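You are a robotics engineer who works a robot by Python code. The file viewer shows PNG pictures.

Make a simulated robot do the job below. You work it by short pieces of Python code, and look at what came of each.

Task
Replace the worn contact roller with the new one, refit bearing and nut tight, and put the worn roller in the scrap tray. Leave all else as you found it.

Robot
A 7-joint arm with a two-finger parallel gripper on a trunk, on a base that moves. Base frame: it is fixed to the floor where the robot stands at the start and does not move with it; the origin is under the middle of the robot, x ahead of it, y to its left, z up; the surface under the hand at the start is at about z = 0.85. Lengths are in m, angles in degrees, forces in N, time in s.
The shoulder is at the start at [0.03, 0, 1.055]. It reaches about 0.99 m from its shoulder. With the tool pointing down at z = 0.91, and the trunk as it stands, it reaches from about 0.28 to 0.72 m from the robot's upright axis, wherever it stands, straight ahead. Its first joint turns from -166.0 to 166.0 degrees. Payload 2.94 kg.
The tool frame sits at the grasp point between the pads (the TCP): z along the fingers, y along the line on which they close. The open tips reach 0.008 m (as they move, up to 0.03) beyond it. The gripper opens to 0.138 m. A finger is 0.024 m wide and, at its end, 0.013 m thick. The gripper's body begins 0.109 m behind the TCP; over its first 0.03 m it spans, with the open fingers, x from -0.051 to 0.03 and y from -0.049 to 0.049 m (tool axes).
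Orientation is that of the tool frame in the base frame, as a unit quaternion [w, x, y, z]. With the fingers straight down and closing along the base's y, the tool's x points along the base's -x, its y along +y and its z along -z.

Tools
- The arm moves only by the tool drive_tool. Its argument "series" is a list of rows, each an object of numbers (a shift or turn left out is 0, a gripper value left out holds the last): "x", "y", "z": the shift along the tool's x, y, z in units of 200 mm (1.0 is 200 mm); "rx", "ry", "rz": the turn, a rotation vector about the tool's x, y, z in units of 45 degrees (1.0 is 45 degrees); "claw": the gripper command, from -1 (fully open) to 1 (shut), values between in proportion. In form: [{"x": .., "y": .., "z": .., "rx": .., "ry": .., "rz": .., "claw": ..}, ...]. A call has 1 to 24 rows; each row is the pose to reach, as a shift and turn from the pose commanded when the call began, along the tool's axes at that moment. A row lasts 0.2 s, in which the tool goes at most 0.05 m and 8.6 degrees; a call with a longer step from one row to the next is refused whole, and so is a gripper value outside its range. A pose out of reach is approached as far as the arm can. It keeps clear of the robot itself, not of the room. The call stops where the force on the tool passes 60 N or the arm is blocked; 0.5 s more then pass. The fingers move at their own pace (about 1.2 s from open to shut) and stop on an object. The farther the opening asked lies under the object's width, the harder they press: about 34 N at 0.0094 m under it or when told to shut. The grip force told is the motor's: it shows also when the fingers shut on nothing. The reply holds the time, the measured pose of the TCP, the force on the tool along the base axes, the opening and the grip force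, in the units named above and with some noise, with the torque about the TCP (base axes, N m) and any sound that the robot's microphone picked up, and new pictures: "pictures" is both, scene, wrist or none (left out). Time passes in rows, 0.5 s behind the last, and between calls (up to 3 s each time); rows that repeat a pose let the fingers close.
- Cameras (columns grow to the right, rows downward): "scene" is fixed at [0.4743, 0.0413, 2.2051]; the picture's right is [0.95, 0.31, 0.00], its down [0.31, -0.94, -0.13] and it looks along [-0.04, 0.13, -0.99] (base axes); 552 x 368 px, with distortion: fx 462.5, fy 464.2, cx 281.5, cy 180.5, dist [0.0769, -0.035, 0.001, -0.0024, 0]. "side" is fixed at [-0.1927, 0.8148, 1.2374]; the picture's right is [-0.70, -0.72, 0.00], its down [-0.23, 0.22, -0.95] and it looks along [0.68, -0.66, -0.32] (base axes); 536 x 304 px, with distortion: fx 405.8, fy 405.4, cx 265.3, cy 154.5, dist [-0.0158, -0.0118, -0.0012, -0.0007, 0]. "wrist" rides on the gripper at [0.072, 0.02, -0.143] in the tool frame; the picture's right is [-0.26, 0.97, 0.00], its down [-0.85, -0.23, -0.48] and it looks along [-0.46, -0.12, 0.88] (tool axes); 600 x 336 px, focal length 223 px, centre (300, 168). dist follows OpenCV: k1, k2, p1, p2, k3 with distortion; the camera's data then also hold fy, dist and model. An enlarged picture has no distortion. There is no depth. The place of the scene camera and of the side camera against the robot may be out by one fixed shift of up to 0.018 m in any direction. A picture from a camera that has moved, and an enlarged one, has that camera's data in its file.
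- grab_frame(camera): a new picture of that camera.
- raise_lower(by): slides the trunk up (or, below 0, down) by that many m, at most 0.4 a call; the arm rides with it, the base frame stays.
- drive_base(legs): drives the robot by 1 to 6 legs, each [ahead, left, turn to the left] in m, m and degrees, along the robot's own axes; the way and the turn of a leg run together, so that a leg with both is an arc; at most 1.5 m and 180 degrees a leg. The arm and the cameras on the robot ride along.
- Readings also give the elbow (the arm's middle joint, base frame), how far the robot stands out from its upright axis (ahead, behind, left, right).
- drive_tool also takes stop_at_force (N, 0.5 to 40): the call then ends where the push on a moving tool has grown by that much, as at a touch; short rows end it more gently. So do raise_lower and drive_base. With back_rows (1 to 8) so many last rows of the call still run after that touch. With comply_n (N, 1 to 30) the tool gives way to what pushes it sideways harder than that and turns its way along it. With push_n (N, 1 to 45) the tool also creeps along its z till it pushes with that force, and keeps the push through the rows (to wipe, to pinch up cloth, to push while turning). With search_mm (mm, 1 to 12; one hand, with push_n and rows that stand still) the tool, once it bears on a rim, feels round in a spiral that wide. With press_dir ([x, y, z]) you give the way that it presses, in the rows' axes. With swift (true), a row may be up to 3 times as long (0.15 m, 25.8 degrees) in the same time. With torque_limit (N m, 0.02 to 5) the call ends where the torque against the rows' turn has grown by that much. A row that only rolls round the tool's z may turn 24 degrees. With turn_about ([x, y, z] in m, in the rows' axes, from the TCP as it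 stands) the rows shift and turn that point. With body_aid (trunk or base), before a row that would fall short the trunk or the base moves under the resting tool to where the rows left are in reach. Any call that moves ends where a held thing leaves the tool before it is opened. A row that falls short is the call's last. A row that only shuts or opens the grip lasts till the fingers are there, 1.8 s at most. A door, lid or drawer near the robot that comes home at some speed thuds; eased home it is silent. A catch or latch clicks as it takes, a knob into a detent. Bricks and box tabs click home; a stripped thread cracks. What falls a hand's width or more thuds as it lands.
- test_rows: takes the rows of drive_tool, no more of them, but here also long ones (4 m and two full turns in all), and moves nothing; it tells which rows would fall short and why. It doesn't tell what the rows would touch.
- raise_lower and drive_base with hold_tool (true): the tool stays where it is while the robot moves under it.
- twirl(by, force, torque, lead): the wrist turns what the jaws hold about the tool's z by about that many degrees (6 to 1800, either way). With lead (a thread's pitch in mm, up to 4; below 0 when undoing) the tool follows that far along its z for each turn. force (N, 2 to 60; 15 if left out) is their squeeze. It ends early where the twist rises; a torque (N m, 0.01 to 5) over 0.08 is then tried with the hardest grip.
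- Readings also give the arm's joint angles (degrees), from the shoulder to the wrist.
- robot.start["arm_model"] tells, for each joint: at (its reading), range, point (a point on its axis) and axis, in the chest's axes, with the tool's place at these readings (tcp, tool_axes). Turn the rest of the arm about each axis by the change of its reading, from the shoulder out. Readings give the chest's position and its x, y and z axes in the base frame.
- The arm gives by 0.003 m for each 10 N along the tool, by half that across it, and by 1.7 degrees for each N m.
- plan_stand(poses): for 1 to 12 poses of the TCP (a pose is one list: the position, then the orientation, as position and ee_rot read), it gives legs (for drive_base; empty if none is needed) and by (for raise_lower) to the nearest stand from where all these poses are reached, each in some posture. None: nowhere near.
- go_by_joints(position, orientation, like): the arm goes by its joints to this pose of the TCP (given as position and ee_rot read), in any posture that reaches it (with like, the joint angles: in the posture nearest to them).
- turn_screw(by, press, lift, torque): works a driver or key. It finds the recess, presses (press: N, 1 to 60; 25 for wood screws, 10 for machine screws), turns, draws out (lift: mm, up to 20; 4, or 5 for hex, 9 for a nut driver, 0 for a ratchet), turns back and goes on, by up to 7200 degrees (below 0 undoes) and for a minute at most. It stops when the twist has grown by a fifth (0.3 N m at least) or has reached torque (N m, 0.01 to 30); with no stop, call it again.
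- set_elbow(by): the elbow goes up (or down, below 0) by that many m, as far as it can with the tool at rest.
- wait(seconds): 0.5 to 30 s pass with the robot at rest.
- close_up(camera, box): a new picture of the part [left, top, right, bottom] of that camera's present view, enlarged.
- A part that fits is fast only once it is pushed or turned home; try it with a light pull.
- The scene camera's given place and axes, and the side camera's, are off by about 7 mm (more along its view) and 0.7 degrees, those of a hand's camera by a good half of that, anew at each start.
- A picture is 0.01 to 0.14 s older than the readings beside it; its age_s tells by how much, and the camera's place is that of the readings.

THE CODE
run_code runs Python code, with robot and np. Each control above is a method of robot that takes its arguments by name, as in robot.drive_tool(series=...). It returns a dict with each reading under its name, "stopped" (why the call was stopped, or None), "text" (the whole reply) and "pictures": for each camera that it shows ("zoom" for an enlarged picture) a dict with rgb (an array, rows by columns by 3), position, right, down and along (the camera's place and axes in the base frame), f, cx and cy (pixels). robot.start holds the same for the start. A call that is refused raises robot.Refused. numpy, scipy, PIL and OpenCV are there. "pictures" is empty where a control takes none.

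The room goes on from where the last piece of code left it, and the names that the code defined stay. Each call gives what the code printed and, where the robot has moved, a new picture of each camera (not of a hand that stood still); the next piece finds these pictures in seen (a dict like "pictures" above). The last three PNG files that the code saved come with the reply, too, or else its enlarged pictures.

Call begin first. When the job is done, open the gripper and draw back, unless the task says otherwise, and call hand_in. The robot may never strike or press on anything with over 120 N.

Request:
begin()

```text
The code runs in /workdir/runs/start0.
time_s: 0.0
position: [0.4259, 0.0761, 1.1649]
ee_rot: [-0.001, 0.0, 1.0, 0.001]
wrist_force: [0.7, 0.5, 0.7]
moment: [0.01, -0.01, -0.05]
grip_width: 0.1382
finger_force: 0.2
joint angles: [7.2, 3.0, 19.1, 88.8, -1.0, 88.3, 11.8]
elbow: [0.0833, 0.0047, 1.4128]
trunk travel left (down, up): [-0.275, 0.179]
robot x, y, heading: [-0.001, 0.0014, -0.2]
stands out: [0.477, 0.283, 0.283, 0.283]
chest position: [-0.0005, 0.0002, 1.0548]
chest axes: [[1.0, 0.0, 0.0], [0.0, 1.0, 0.0], [0.0, 0.0, 1.0]]
at 0 s; pictures: scene, wrist, side
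```

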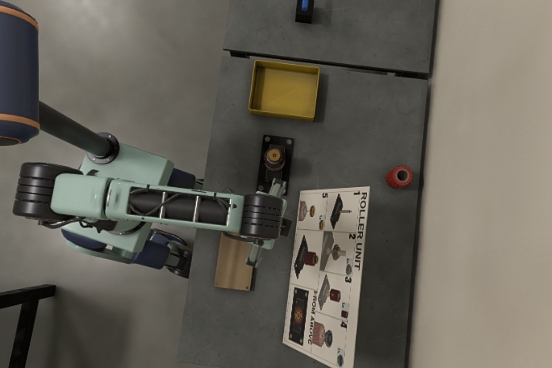

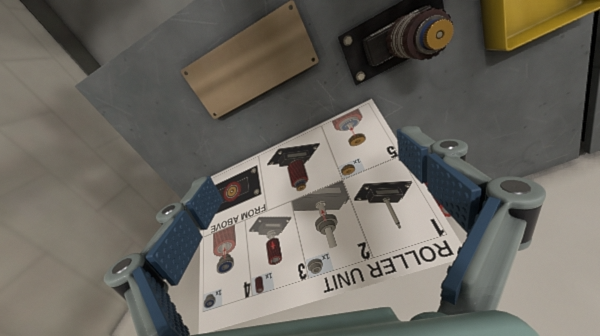

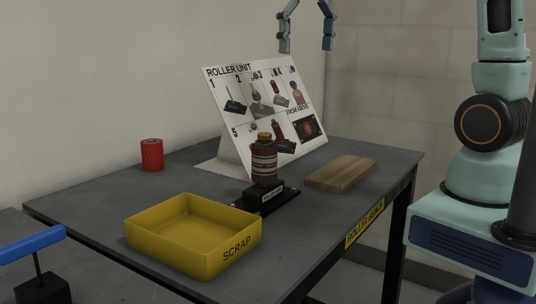

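```python
from PIL import Image
import json
def save(p,name,scale=1):
    im=Image.fromarray(np.asarray(p['rgb']).astype(np.uint8))
    if scale!=1: im=im.resize((int(im.width*scale),int(im.height*scale)),Image.LANCZOS)
    im.save(name)
print(robot.start.keys())
print(robot.start['arm_model'])
r=robot.close_up(camera='side',box=[190,45,340,185]); save(r['pictures']['zoom'],'a.png'); print(r['text'])
r=robot.close_up(camera='side',box=[220,120,310,220]); save(r['pictures']['zoom'],'b.png')
r=robot.close_up(camera='scene',box=[270,180,390,368]); save(r['pictures']['zoom'],'c.png')
print({k:v for k,v in r['pictures']['zoom'].items() if k!='rgb'})
```

```text
dict_keys(['stopped', 'text', 'time_s', 'position', 'ee_rot', 'wrist_force', 'moment', 'grip_width', 'finger_force', 'joint angles', 'elbow', 'trunk travel left (down, up)', 'robot x, y, heading', 'stands out', 'chest position', 'chest axes', 'pictures', 'arm_model'])
{'at': [7.24, 3.02, 19.08, 88.83, -0.99, 88.32, 11.84], 'range': [[-164.0, 164.0], [-84.0, 118.0], [-147.0, 147.0], [2.0, 147.0], [-164.0, 164.0], [-115.0, 115.0], [-172.0, 172.0]], 'point': [[0.03, 0.0, -0.14], [0.03, 0.0, 0.0], [0.0357, -0.0007, 0.1078], [0.0822, 0.0046, 0.3578], [0.1929, 0.0272, 0.3887], [0.4258, 0.0761, 0.3817], [0.4258, 0.0761, 0.3117]], 'axis': [[0.0, 0.0, -1.0], [0.1261, 0.992, 0.0], [0.0523, -0.0066, 0.9986], [-0.2047, 0.9787, 0.0172], [0.9783, 0.2052, -0.0293], [-0.2053, 0.9787, 0.0], [0.0, 0.0, -1.0]], 'slides': [False, False, False, False, False, False, False], 'tcp': [0.4258, 0.0761, 0.1097], 'tool_axes': [[-1.0, 0.0, 0.0], [0.0, 1.0, 0.0], [0.0, 0.0, -1.0]]}
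2.18 times; it has an f, cx and cy of its own
{'position': array([0.4743, 0.0413, 2.2051]), 'right': array([0.9491, 0.3149, 0.    ]), 'down': array([ 0.3121, -0.9407, -0.1327]), 'along': array([-0.0418,  0.1259, -0.9912]), 'f': 930.8, 'cx': 178.6, 'cy': 0.9, 'age_s': 0.049}
at 0 s; pictures: a.png, b.png, c.png
```

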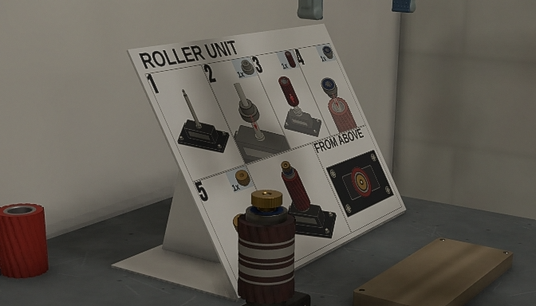

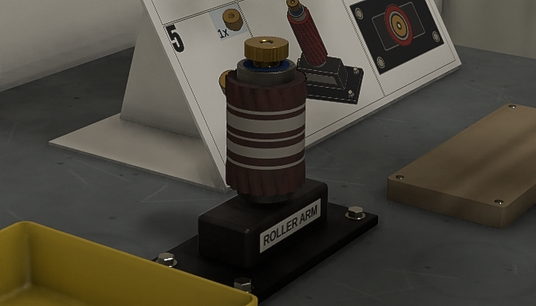

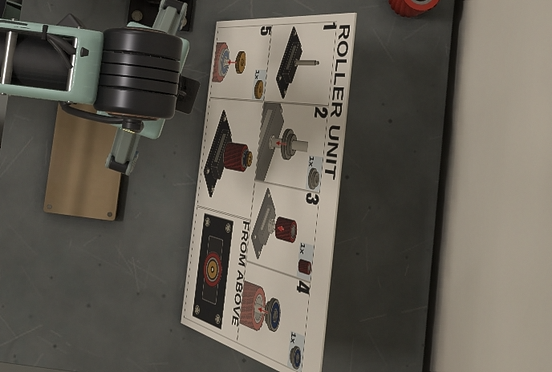

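```python
def zoom(cam,box,name=None,rot=0,scale=1):
    r=robot.close_up(camera=cam,box=box); p=r['pictures']['zoom']
    if name:
        im=Image.fromarray(np.asarray(p['rgb']).astype(np.uint8))
        if rot: im=im.rotate(rot,expand=True)
        if scale!=1: im=im.resize((int(im.width*scale),int(im.height*scale)),Image.LANCZOS)
        im.save(name)
    return p
zoom('wrist',[290,110,420,270],'a.png',180,2)
zoom('wrist',[190,160,320,315],'b.png',180,2)
zoom('wrist',[335,0,485,90],'c.png',0,2);
```

```text
at 0 s; pictures: a.png, b.png, c.png
```

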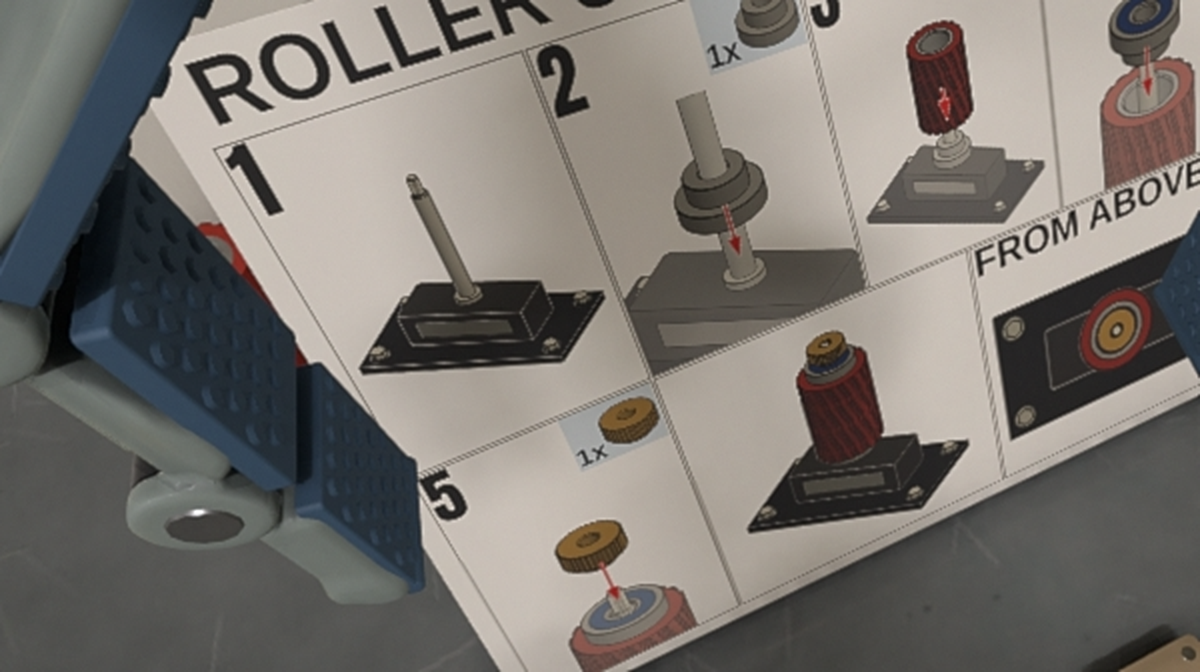

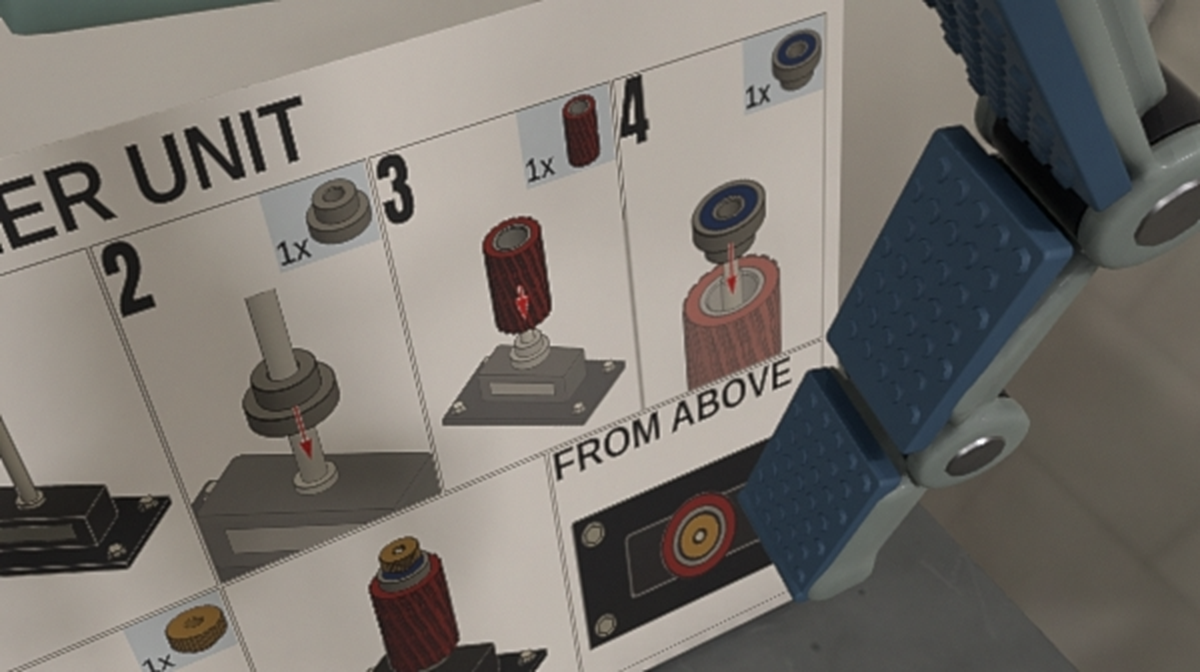

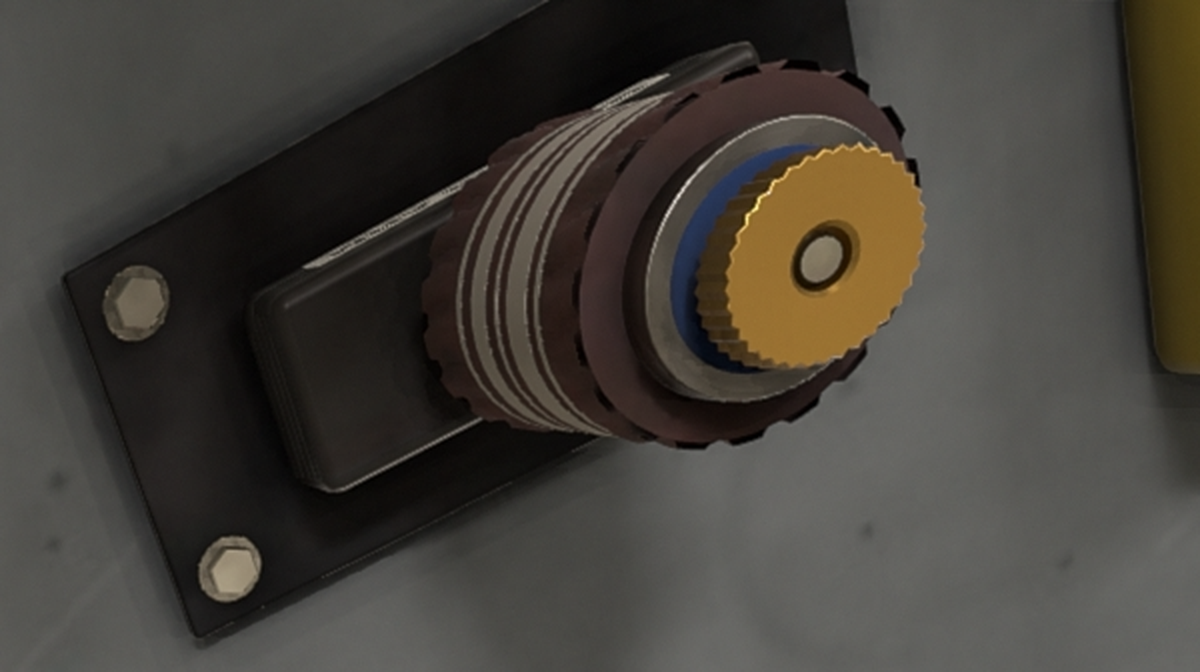

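```python
import cv2
from scipy.spatial.transform import Rotation as Rot
def ray(p,u,v):
    if p.get('dist') is not None:
        K=np.array([[p['f'],0,p['cx']],[0,p.get('fy',p['f']),p['cy']],[0,0,1]])
        x,y=cv2.undistortPoints(np.array([[[u,v]]],float),K,np.array(p['dist'],float))[0,0]
    else:
        x=(u-p['cx'])/p['f']; y=(v-p['cy'])/p['f']
    d=np.array(p['along'])+x*np.array(p['right'])+y*np.array(p['down'])
    return np.array(p['position'],float),d/np.linalg.norm(d)
def onz(p,u,v,z):
    o,d=ray(p,u,v); return o+d*(z-o[2])/d[2]
def tri(rays):
    A=np.zeros((3,3));b=np.zeros(3)
    for o,d in rays:
        M=np.eye(3)-np.outer(d,d);A+=M;b+=M@o
    X=np.linalg.solve(A,b)
    return X,[round(float(np.linalg.norm(np.cross(X-o,d))),4) for o,d in rays]
def proj(p,X):
    q=np.array(X)-np.array(p['position']);z=q@np.array(p['along'])
    x=q@np.array(p['right'])/z;y=q@np.array(p['down'])/z
    if p.get('dist') is not None:
        K=np.array([[p['f'],0,p['cx']],[0,p.get('fy',p['f']),p['cy']],[0,0,1]])
        return cv2.projectPoints(np.array([[x,y,1.]]),np.zeros(3),np.zeros(3),K,np.array(p['dist'],float))[0][0,0]
    return np.array([p['cx']+p['f']*x,p['cy']+p['f']*y])
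P=robot.start['pictures']
for k in P: print(k,{a:b for a,b in P[k].items() if a!='rgb'})
pw=zoom('wrist',[335,0,485,90]); ps=zoom('side',[220,120,310,220]); pc=zoom('scene',[240,125,320,205],'a.png',0,2)
print(pw['rgb'].shape,ps['rgb'].shape,pc['rgb'].shape)
print(tri([ray(pw,823/2,258/2),ray(ps,266,41),ray(P['scene'],274,155.5)]))
print(tri([ray(P['side'],151,141),ray(P['scene'],402,175)]))
zoom('scene',[370,150,430,200],'b.png',0,2)
zoom('side',[125,130,180,178],'c.png',0,2);
```

```text
scene {'position': array([0.4743, 0.0413, 2.2051]), 'right': array([0.9491, 0.3149, 0.    ]), 'down': array([ 0.3121, -0.9407, -0.1327]), 'along': array([-0.0418,  0.1259, -0.9912]), 'f': 462.5, 'cx': 281.5, 'cy': 180.5, 'fy': 464.2, 'dist': array([ 0.0769, -0.035 ,  0.001 , -0.0024,  0.    ]), 'model': 'radial', 'age_s': 0.049}
wrist {'position': array([0.3537, 0.0966, 1.3084]), 'right': array([ 2.621e-01,  9.651e-01, -6.000e-04]), 'down': array([ 0.849 , -0.2303,  0.4757]), 'along': array([ 0.4589, -0.1252, -0.8796]), 'f': 223.3, 'cx': 300.0, 'cy': 168.0, 'age_s': 0.04}
side {'position': array([-0.1927,  0.8148,  1.2374]), 'right': array([-0.6953, -0.7187,  0.    ]), 'down': array([-0.2283,  0.2209, -0.9482]), 'along': array([ 0.6815, -0.6593, -0.3177]), 'f': 405.8, 'cx': 265.3, 'cy': 154.5, 'fy': 405.4, 'dist': array([-0.0158, -0.0118, -0.0012, -0.0007,  0.    ]), 'model': 'radial', 'age_s': 0.024}
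(336, 600, 3) (306, 536, 3) (372, 552, 3)
(array([0.38529349, 0.25262451, 1.01264357]), [0.0023, 0.0041, 0.0036])
(array([0.73407277, 0.3250265 , 0.93612485]), [0.0036, 0.0036])
at 0 s; pictures: a.png, b.png, c.png
```

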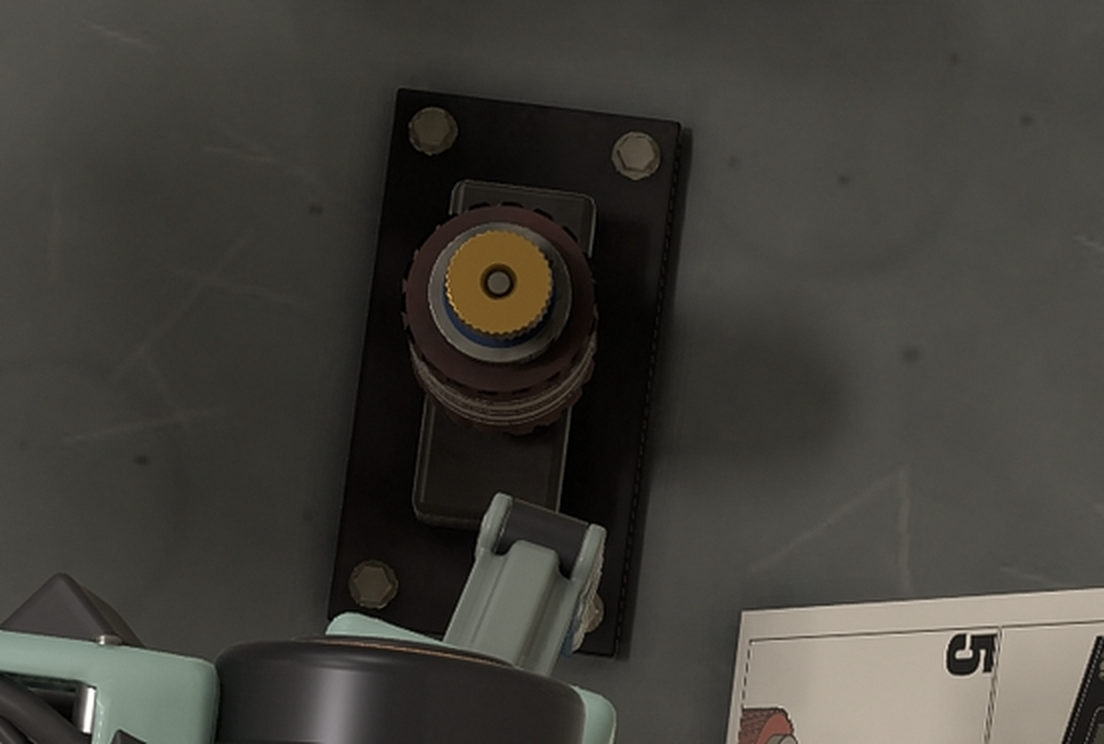

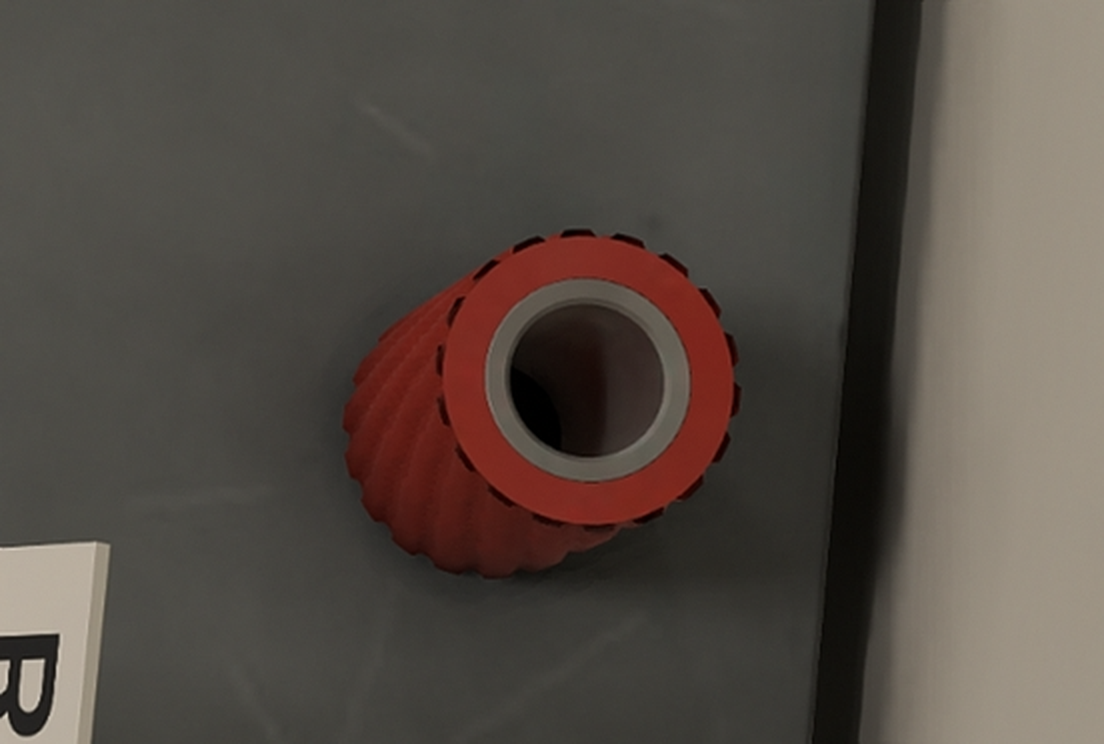

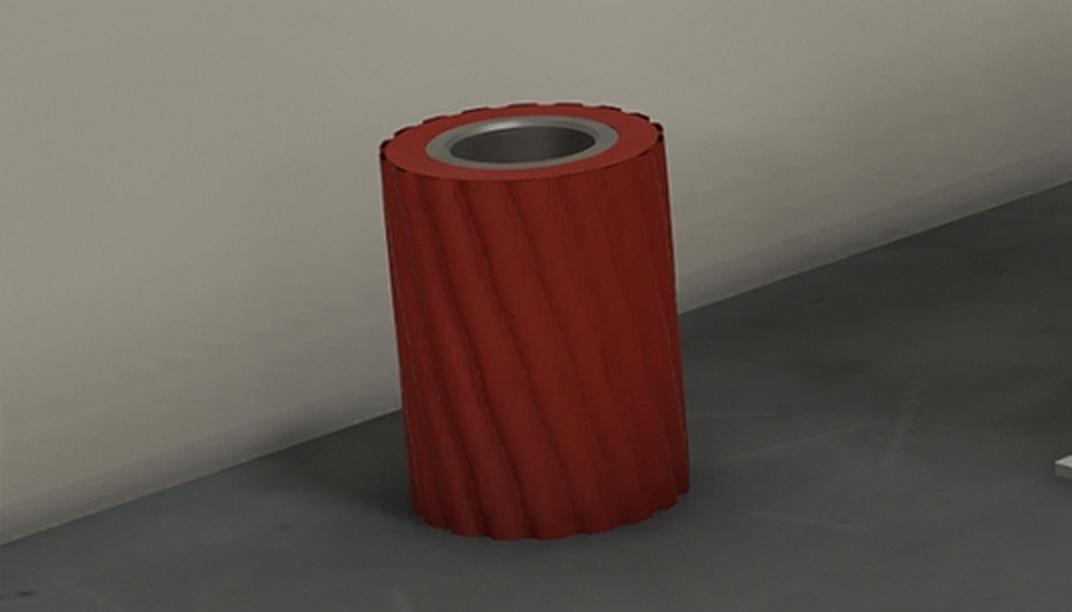

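```python
S=P['side'];C=P['scene'];W=P['wrist']
print('card TL',tri([ray(S,201,66),ray(C,370,186)]))
print('card TR',tri([ray(S,292,56),ray(C,353,370)]))
print('card BL',tri([ray(W,372,99),ray(C,299,190)]))
print('board',tri([ray(W,181,70),ray(C,214.5,287)]),tri([ray(W,215,119),ray(C,250,290.5)]))
for uv in [(293,0),(319,61)]: print(onz(W,*uv,0.87))
for uv in [(254,60),(320,67),(314,121),(248,113)]: print('tray',onz(C,*uv,0.90))
print('tray',tri([ray(S,124,221),ray(C,320,67)]),tri([ray(S,206,255),ray(C,254,60)]),tri([ray(S,261,218),ray(C,248,113)]))
def Rdown(yaw): return Rot.from_euler('z',yaw,degrees=True)*Rot.from_quat([0,1,0,0])
def q_wxyz(R):
    x,y,z,w=R.as_quat(); return [float(w),float(x),float(y),float(z)]
def R_of(q): return Rot.from_quat([q[1],q[2],q[3],q[0]])
cmd={'p':np.array(robot.start['position'],float),'R':R_of(robot.start['ee_rot']),'claw':-1.0}
def row_to(p,R,claw=None,base=None):
    p0,R0=base or (cmd['p'],cmd['R'])
    d=R0.inv().apply(np.array(p)-p0)/0.2; rv=(R0.inv()*R).as_rotvec(degrees=True)/45
    r=dict(x=float(d[0]),y=float(d[1]),z=float(d[2]),rx=float(rv[0]),ry=float(rv[1]),rz=float(rv[2]))
    if claw is not None: r['claw']=float(claw)
    return r
for p,y in [((0.734,0.325,0.91),0),((0.734,0.325,1.1),0),((0.734,0.325,0.91),25),((0.385,0.253,1.15),0),((0.385,0.253,0.95),0)]:
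    print(p,robot.test_rows(series=[row_to(p,Rdown(y))])['text'])
print(robot.plan_stand(poses=[[0.734,0.325,0.91]+q_wxyz(Rdown(0)),[0.734,0.325,1.1]+q_wxyz(Rdown(0)),[0.385,0.253,1.12]+q_wxyz(Rdown(0)),[0.385,0.253,0.95]+q_wxyz(Rdown(0))])['text'])
```

```text
card TL (array([0.63053387, 0.23227175, 1.12866389]), [0.0015, 0.0015])
card TR (array([ 0.70914277, -0.17268817,  1.12392981]), [0.0031, 0.0031])
card BL (array([0.47373263, 0.2026965 , 0.87412729]), [0.0029, 0.0029])
board (array([ 0.33046127, -0.13821485,  0.83388485]), [0.0, 0.0]) (array([ 0.43320532, -0.11320867,  0.84447819]), [0.0024, 0.0024])
[0.28707516 0.10291045 0.87      ]
[0.38314092 0.1232271  0.87      ]
tray [0.23094689 0.51915249 0.9       ]
tray [0.4212378  0.56013827 0.9       ]
tray [0.45407617 0.40098925 0.9       ]
tray [0.26530577 0.36315128 0.9       ]
tray (array([0.42168695, 0.55673976, 0.90895559]), [0.0002, 0.0002]) (array([0.23458701, 0.51776041, 0.91016034]), [0.0029, 0.0029]) (array([0.27058624, 0.36750549, 0.9026247 ]), [0.007, 0.007])
(0.734, 0.325, 0.91) would fall short: row 1 (row 1: the arm is stretched; short by 0.105 m and 0.0 degrees; no clear posture reaches the last pose from here; it does with the base 0.2 m ahead and 0.0 to the left; it does with the tool turned by [21.0, -21.0, 0.0] degrees about the base axes; with body_aid the robot looks for a place from which the rows are in reach)
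(0.734, 0.325, 1.1) would fall short: row 1 (row 1: the arm is stretched; short by 0.152 m and 0.0 degrees; no clear posture reaches the last pose from here; it does with the base 0.2 m ahead and 0.0 to the left and the trunk moved by 0.15; with body_aid the robot looks for a place from which the rows are in reach)
(0.734, 0.325, 0.91) would fall short: row 1 (row 1: the arm is stretched; short by 0.104 m and 6.0 degrees; no clear posture reaches the last pose from here; it does with the base 0.2 m ahead and 0.0 to the left; it does with the tool turned by [13.0, -27.0, 0.0] degrees about the base axes; with body_aid the robot looks for a place from which the rows are in reach)
(0.385, 0.253, 1.15) every row is in reach
(0.385, 0.253, 0.95) every row is in reach
legs: None
by: None
at 0 s; pictures: scene, wrist, side
```

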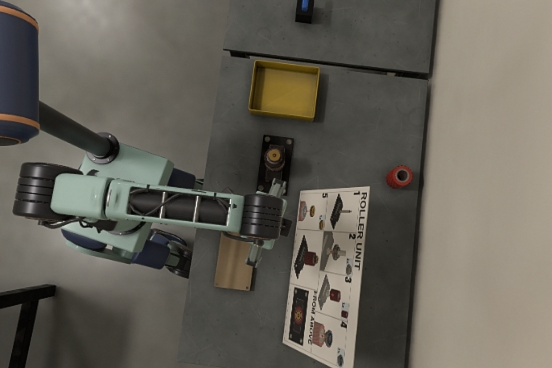

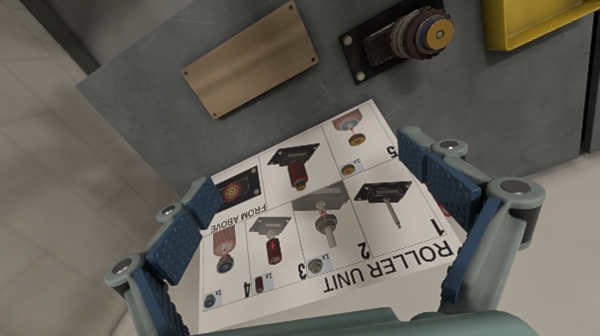

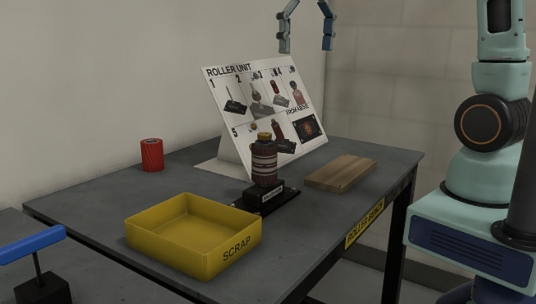

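```python
last={'r':robot.start}
def brief(r):
    R=R_of(r['ee_rot']); e=(R*Rdown(0).inv()).as_euler('ZYX',degrees=True)
    s=f"t={r['time_s']} p={np.round(r['position'],4)} ypr={np.round(e,2)} F={r['wrist_force']} M={r['moment']} w={r['grip_width']} ff={r['finger_force']} j={r['joint angles']} stop={r['stopped']}"
    for l in r['text'].split('\n'):
        if any(k in l.lower() for k in ['sound','heard','click','thud','mean']): s+='\n   '+l
    return s
def sync(r):
    last['r']=r; cmd['p']=np.array(r['position'],float); cmd['R']=R_of(r['ee_rot'])
def move(p=None,R=None,claw=None,step=0.035,ang=7.5,hold=0,quiet=False,**kw):
    p=cmd['p'].copy() if p is None else np.array(p,float); R=cmd['R'] if R is None else R
    p0,R0=cmd['p'].copy(),cmd['R']; rv=(R0.inv()*R).as_rotvec()
    n=max(1,int(np.ceil(max(np.linalg.norm(p-p0)/step,np.degrees(np.linalg.norm(rv))/ang))))
    poses=[(p0+(p-p0)*i/n,R0*Rot.from_rotvec(rv*i/n)) for i in range(1,n+1)]+[(p,R)]*hold
    if claw is not None: cmd['claw']=claw
    while poses:
        ch,poses=poses[:24],poses[24:]
        r=robot.drive_tool(series=[row_to(a,b,claw) for a,b in ch],**kw); last['r']=r
        if r['stopped']:
            sync(r); break
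        cmd['p'],cmd['R']=ch[-1][0].copy(),ch[-1][1]
    if not quiet: print(brief(r))
    return r
for uv in [(200,215),(178,340),(222,60)]: print('edge',onz(C,*uv,0.85))
r=move((0.385,0.253,1.165),Rdown(0)); print(r['text'])
r=move((0.385,0.253,1.08),Rdown(0),hold=2)
```

```text
edge [0.2235315  0.04268498 0.85      ]
edge [ 0.28434231 -0.30177046  0.85      ]
edge [0.12949415 0.50641703 0.85      ]
t=1.7 p=[0.3854 0.2538 1.1631] ypr=[ 0.    0.   -0.23] F=[-0.1, 0.1, -0.6] M=[0.01, -0.03, -0.03] w=0.1382 ff=0.0 j=[-10.0, 9.5, 30.3, 82.4, -4.9, 89.5, 40.0] stop=None
time_s: 1.7
position: [0.3854, 0.2538, 1.1631]
ee_rot: [0.0, 0.0, 1.0, -0.002]
wrist_force: [-0.1, 0.1, -0.6]
moment: [0.01, -0.03, -0.03]
grip_width: 0.1382
finger_force: 0.0
joint angles: [-10.0, 9.5, 30.3, 82.4, -4.9, 89.5, 40.0]
elbow: [0.1135, 0.0318, 1.4084]
joints allow a turn about the tool's z of: [130.0, -250.0]
trunk travel left (down, up): [-0.275, 0.179]
robot x, y, heading: [-0.001, 0.0014, -0.2]
stands out: [0.436, 0.283, 0.347, 0.283]
chest position: [-0.0005, 0.0001, 1.0548]
chest axes: [[1.0, 0.0, 0.0001], [0.0, 1.0, 0.0002], [-0.0001, -0.0002, 1.0]]
t=2.9 p=[0.3858 0.2536 1.0785] ypr=[0.11 0.   0.  ] F=[0.8, 0.2, -0.8] M=[-0.01, 0.04, 0.0] w=0.1382 ff=0.0 j=[-9.8, 10.0, 29.4, 95.8, -5.1, 75.5, 40.1] stop=None
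   mean force: [-0.08, 0.33, -0.61]
at 3 s; pictures: scene, wrist, side
```

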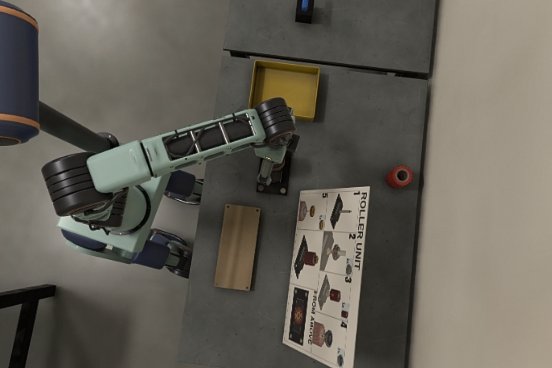

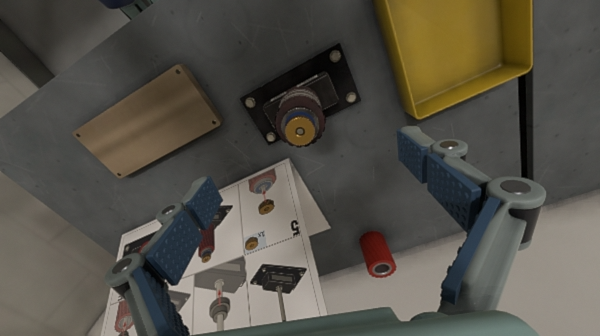

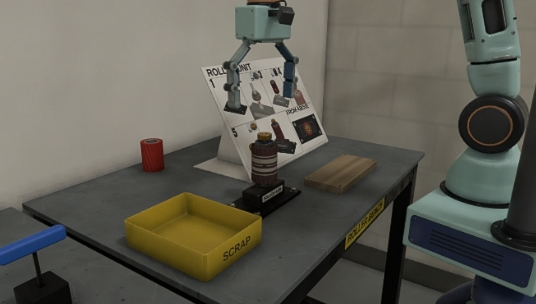

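```python
def wview(X,half=50,name=None,scale=1):
    r=robot.grab_frame(camera='wrist'); p=r['pictures']['wrist']
    u,v=proj(p,X); h=half*336/600
    u=min(max(u,half),600-half); v=min(max(v,h),336-h)
    z=zoom('wrist',[float(u-half),float(v-h),float(u+half),float(v+h)],name,0,scale)
    return z,p
def state():
    r=robot.wait(seconds=0.5); last['r']=r; return r
NUT=np.array([0.3853,0.2526,1.0126])
views=[]
for pos,yaw in [((0.385,0.253,1.08),0),((0.385,0.253,1.08),-90),((0.385,0.253,1.08),90),((0.385,0.253,1.08),180),((0.385,0.253,1.15),180),((0.385,0.253,1.15),90),((0.385,0.253,1.15),0),((0.385,0.253,1.05),0)]:
    cur=(cmd['R']*Rdown(0).inv()).as_euler('ZYX',degrees=True)[0]
    if cur<-170: cur+=360
    if abs(yaw-cur)>120: move(None,Rdown((yaw+cur)/2),quiet=True,ang=8.4)
    move(pos,Rdown(yaw),hold=2,quiet=True,ang=8.4)
    r=state(); z,p=wview(NUT); views.append((r,z,p)); print(brief(r))
def sheet(ims,name,cols=2,scale=1):
    h=max(i.shape[0] for i in ims);w=max(i.shape[1] for i in ims)
    rows=(len(ims)+cols-1)//cols; o=np.zeros((rows*h,cols*w,3),np.uint8)
    for k,i in enumerate(ims): o[k//cols*h:k//cols*h+i.shape[0],k%cols*w:k%cols*w+i.shape[1]]=i
    im=Image.fromarray(o)
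    if scale!=1: im=im.resize((int(im.width*scale),int(im.height*scale)),Image.LANCZOS)
    im.save(name)
sheet([v[1]['rgb'] for v in views],'a.png')
```

```text
t=4.0 p=[0.3856 0.2536 1.0787] ypr=[0.11 0.   0.  ] F=[0.0, -0.3, 0.5] M=[0.0, -0.02, 0.01] w=0.1382 ff=0.0 j=[-9.8, 10.0, 29.4, 95.8, -5.1, 75.5, 40.1] stop=None
   mean force: [0.3, -0.01, -0.06]
t=7.2 p=[0.3854 0.2516 1.0793] ypr=[-9.e+01 -8.e-02 -8.e-02] F=[0.0, 0.1, -0.1] M=[0.03, 0.03, 0.01] w=0.1382 ff=0.1 j=[-17.7, 9.3, 20.0, 95.8, -3.2, 75.6, 128.3] stop=None
   mean force: [0.12, -0.14, 0.33]
t=13.0 p=[0.385  0.2519 1.0789] ypr=[89.84 -0.   -0.32] F=[0.0, -0.1, 0.7] M=[-0.02, -0.01, -0.01] w=0.1382 ff=0.2 j=[-0.7, 10.8, 40.0, 96.0, -7.3, 75.5, -47.9] stop=None
   mean force: [-0.57, -0.4, -0.19]
t=16.3 p=[0.3851 0.2521 1.0793] ypr=[1.7989e+02 1.1000e-01 3.4000e-01] F=[-0.4, 0.2, 0.0] M=[0.0, 0.02, 0.02] w=0.1382 ff=0.1 j=[7.9, 13.0, 51.1, 95.6, -10.6, 76.5, -134.9] stop=None
   mean force: [-0.03, 0.13, -0.08]
t=17.8 p=[0.3849 0.2521 1.1536] ypr=[1.7989e+02 1.1000e-01 3.4000e-01] F=[-0.1, 0.1, 0.4] M=[-0.02, 0.01, 0.02] w=0.1382 ff=0.1 j=[7.4, 11.9, 51.4, 84.7, -9.5, 88.0, -136.2] stop=None
   mean force: [0.2, 0.16, -0.02]
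t=21.0 p=[0.3859 0.2533 1.1481] ypr=[ 8.992e+01  2.400e-01 -8.000e-02] F=[-0.2, -0.5, 0.4] M=[0.02, 0.05, 0.03] w=0.1382 ff=0.1 j=[-2.2, 10.2, 39.2, 85.2, -6.6, 87.0, -48.7] stop=None
   mean force: [-0.01, 0.17, -0.32]
t=24.2 p=[0.3847 0.2532 1.1486] ypr=[ 0.   -0.23 -0.34] F=[-0.3, 0.5, -0.4] M=[0.0, -0.02, -0.02] w=0.1382 ff=0.1 j=[-10.4, 9.2, 29.3, 85.1, -4.8, 87.0, 39.7] stop=None
   mean force: [-0.21, 0.25, 0.01]
t=25.9 p=[0.3843 0.2533 1.0486] ypr=[ 0.   -0.23 -0.23] F=[-0.8, -0.2, -0.2] M=[0.01, 0.0, 0.0] w=0.1382 ff=0.1 j=[-10.8, 11.0, 28.6, 99.7, -5.9, 70.9, 40.8] stop=None
   mean force: [0.14, 0.0, 0.45]
at 26 s; pictures: scene, wrist, side, a.png
```

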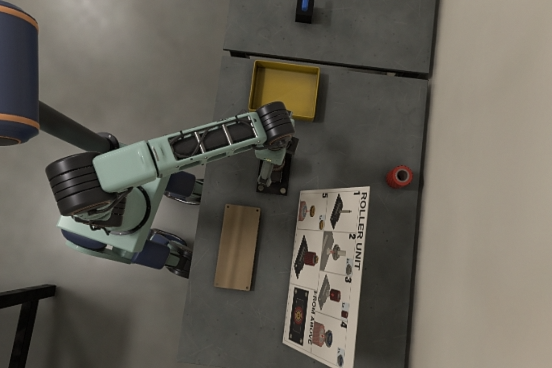

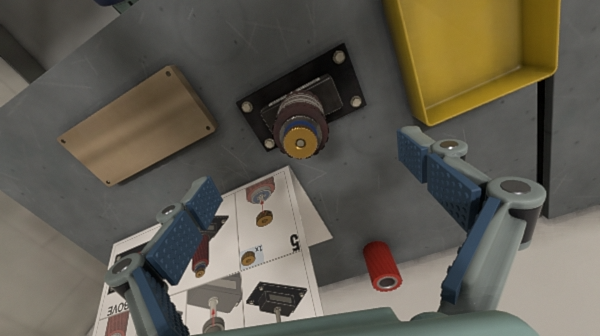

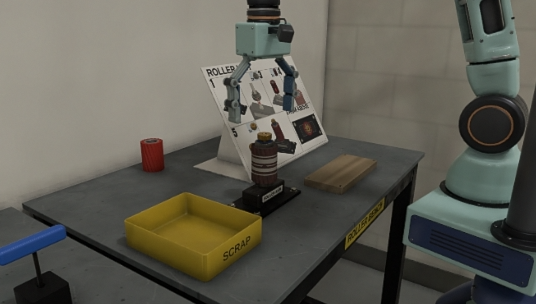

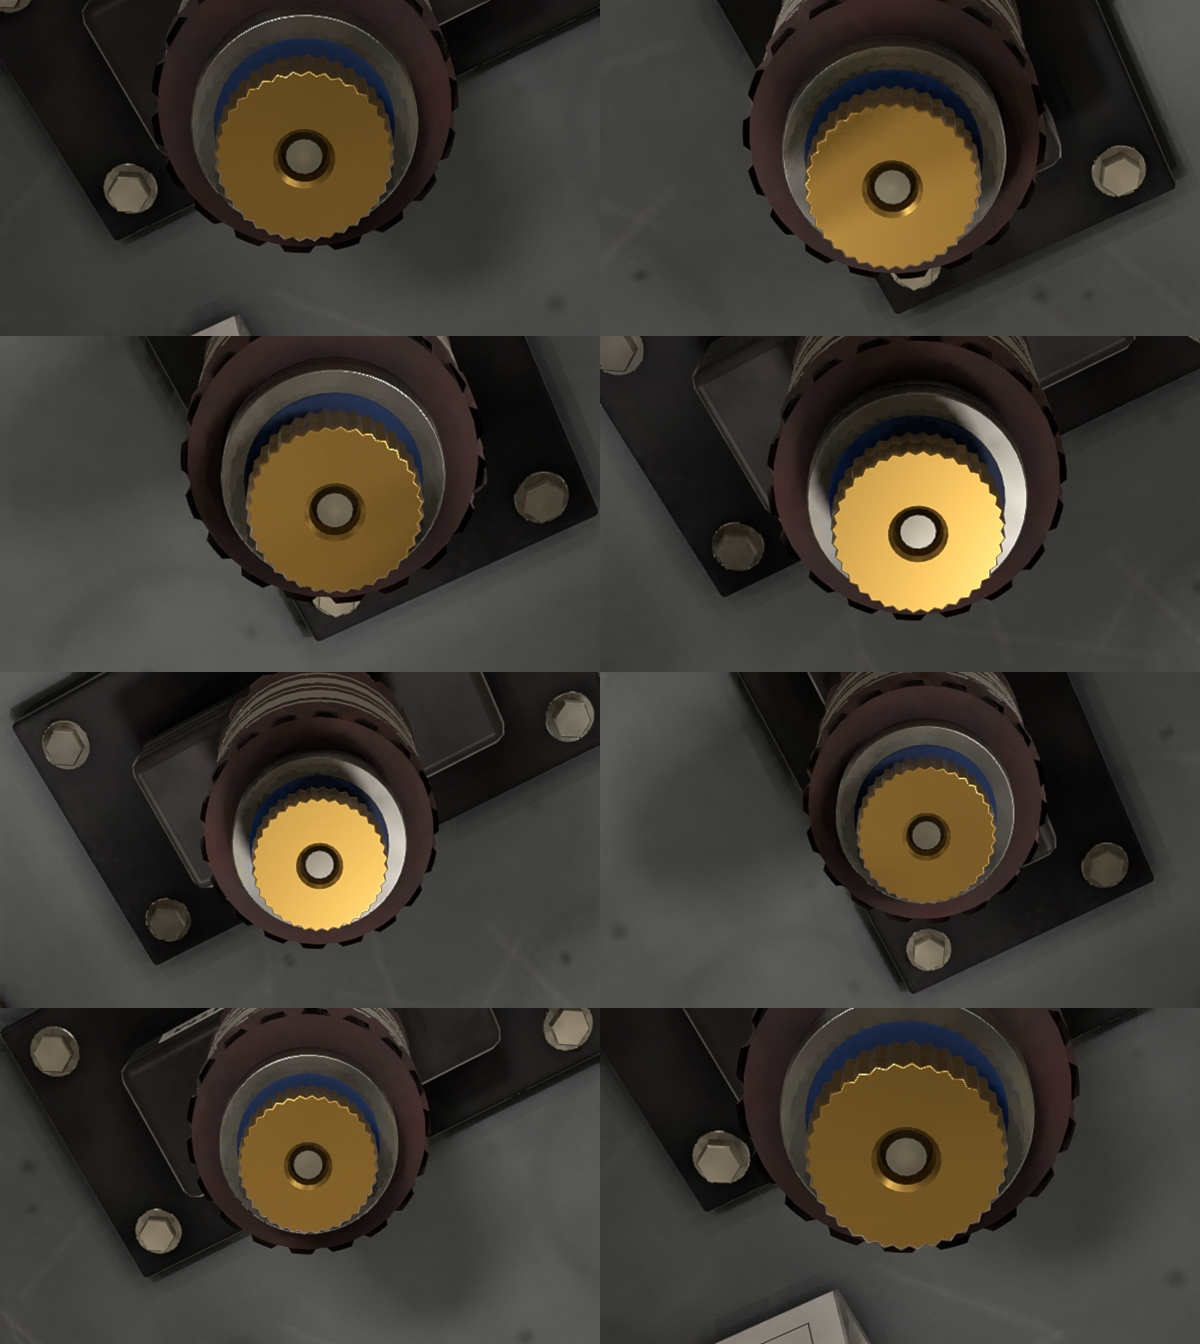

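```python
from scipy.optimize import least_squares
tipuv=[(303.5,156),(892.5,187),(334.5,510),(918,531.5),(319.5,864),(926.5,835),(308,1165),(906.5,1156.5)]
bolts=[[(130,188)],[(1119,171)],[(541,497)],[(738,546)],[(66,745),(167,919),(570,716)],[(1104,864),(928,950)],[(55,1051),(158,1231),(568,1026)],[(721,1157)]]
obs=[]
def loc(k,uv): return (uv[0]-600*(k%2),uv[1]-336*(k//2))
B=[]
for k,(r,z,p) in enumerate(views):
    obs.append((z,0,loc(k,tipuv[k])))
    for uv in bolts[k]:
        X=onz(z,*loc(k,uv),0.865)
        for j,b in enumerate(B):
            if np.linalg.norm(b-X)<0.025: break
        else: B.append(X); j=len(B)-1
        obs.append((z,j+1,loc(k,uv))); print(k,j,X.round(4))
def corr(p,c):
    M=np.array([p['right'],p['down'],p['along']],float).T
    U,_,Vt=np.linalg.svd(M); M=U@Vt
    M2=M@Rot.from_rotvec(c[3:6]).as_matrix()
    q=dict(p); q['position']=np.array(p['position'])+M@c[:3]; q['right'],q['down'],q['along']=M2.T
    return q
def fit(obs,X0):
    def res(x):
        c=x[:6];Xs=x[6:].reshape(-1,3);o=[]
        for p,j,uv in obs: o+=list((proj(corr(p,c),Xs[j])-np.array(uv))/p['f']/0.0012)
        return np.r_[o,c[:3]/0.003,c[3:]/np.radians(0.35)]
    s=least_squares(res,np.r_[np.zeros(6),np.ravel(X0)],x_scale=0.001)
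    cov=np.linalg.inv(s.jac.T@s.jac)
    return s,np.sqrt(np.diag(cov))
s,sd=fit(obs,[NUT]+B)
print(s.x[:3],np.degrees(s.x[3:6]),sd[:3],np.degrees(sd[3:6])); print(s.x[6:].reshape(-1,3).round(4),sd[6:9]); print(s.fun.round(1))
```

```text
0 0 [0.4292 0.1908 0.865 ]
1 0 [0.4295 0.1858 0.865 ]
2 1 [0.3337 0.3189 0.865 ]
3 1 [0.334  0.3138 0.865 ]
4 2 [0.3955 0.3256 0.865 ]
4 1 [0.3339 0.3129 0.865 ]
4 3 [0.3626 0.1727 0.865 ]
5 1 [0.3339 0.3159 0.865 ]
5 2 [0.396  0.3293 0.865 ]
6 3 [0.3664 0.179  0.865 ]
6 0 [0.4286 0.1921 0.865 ]
6 2 [0.4    0.3322 0.865 ]
7 0 [0.4287 0.1913 0.865 ]
[-0.0010037  -0.00412348 -0.00218505] [-0.48340454 -0.27595043 -0.11691917] [0.00055109 0.00218296 0.00278203] [0.21586348 0.17198413 0.30314631]
[[0.3814 0.2523 1.0092]
 [0.427  0.1884 0.8653]
 [0.3363 0.3155 0.8666]
 [0.3981 0.3286 0.8653]
 [0.3646 0.1758 0.8654]] [0.0001173  0.00011127 0.00410661]
[ 0.9 -0.5  0.5 -0.6 -0.9 -2.2 -0.7 -1.   0.3 -3.1 -0.6 -1.3  1.2  0.5
  1.4 -0.1 -1.  -0.7 -0.5 -1.4  0.  -0.9 -0.4 -0.   1.8  3.   1.6  3.2
  2.1  1.2 -1.3 -0.3 -0.4  0.  -1.   0.1 -1.5  0.3 -0.8  3.1 -0.5  1.2
 -0.3 -1.4 -0.7 -1.4 -0.8 -0.3]
at 26 s; pictures: none, as the robot has not moved
```

```python
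CAL=s.x[:6].copy(); AX=np.array([0.3814,0.2523])
def cw(w): return float(np.clip(1-2*w/0.138,-1,1))
def grip(w=None,claw=None,n=2,quiet=False):
    c=cw(w) if claw is None else claw
    r=robot.drive_tool(series=[dict(claw=c)]*n); last['r']=r; cmd['claw']=c
    if not quiet: print(brief(r))
    return r
move((*AX,1.075),Rdown(-45),hold=1)
ims=[];fz=[]
for w in [0.075,0.045,0.03,0.0]:
    r=grip(w,n=4)
    z=zoom('side',[218,88,308,148]); ims.append(z['rgb']); fz.append((r,z,robot.grab_frame(camera='wrist')['pictures']['wrist']))
sheet(ims,'a.png'); sheet([f[2]['rgb'] for f in fz],'b.png')
zs=zoom('side',[224,124,304,170],'c.png',0,2)
```

```text
t=27.6 p=[0.3818 0.2526 1.0749] ypr=[-45.18  -0.15  -0.06] F=[0.7, 0.3, -0.2] M=[0.0, 0.02, -0.03] w=0.1382 ff=0.0 j=[-14.8, 9.0, 23.7, 97.0, -4.0, 74.7, 84.4] stop=None
t=29.2 p=[0.3818 0.2528 1.075 ] ypr=[-45.18  -0.15  -0.06] F=[-0.2, 0.3, -0.4] M=[-0.02, -0.04, 0.05] w=0.0748 ff=0.0 j=[-14.8, 9.0, 23.7, 97.0, -4.0, 74.8, 84.4] stop=None
   mean force: [-0.26, -0.03, 0.02]
t=30.6 p=[0.3818 0.2528 1.075 ] ypr=[-45.18  -0.15  -0.06] F=[-0.1, 0.5, -0.4] M=[0.02, 0.01, -0.01] w=0.0449 ff=0.1 j=[-14.8, 9.0, 23.7, 97.0, -4.0, 74.8, 84.4] stop=None
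   mean force: [0.09, 0.13, 0.17]
t=31.8 p=[0.3818 0.2528 1.075 ] ypr=[-45.18  -0.15  -0.06] F=[-0.1, 0.7, 0.6] M=[0.01, 0.02, -0.01] w=0.0296 ff=0.0 j=[-14.8, 9.0, 23.7, 97.0, -4.0, 74.8, 84.4] stop=None
   mean force: [-0.12, 0.06, -0.07]
t=33.2 p=[0.3818 0.2528 1.075 ] ypr=[-45.18  -0.15  -0.06] F=[-0.3, 0.5, -0.5] M=[0.0, 0.0, -0.02] w=0.0001 ff=27.0 j=[-14.8, 9.0, 23.7, 97.0, -4.0, 74.8, 84.4] stop=None
   mean force: [0.09, 0.04, 0.06]
at 33 s; pictures: scene, wrist, side, a.png, b.png, c.png
```

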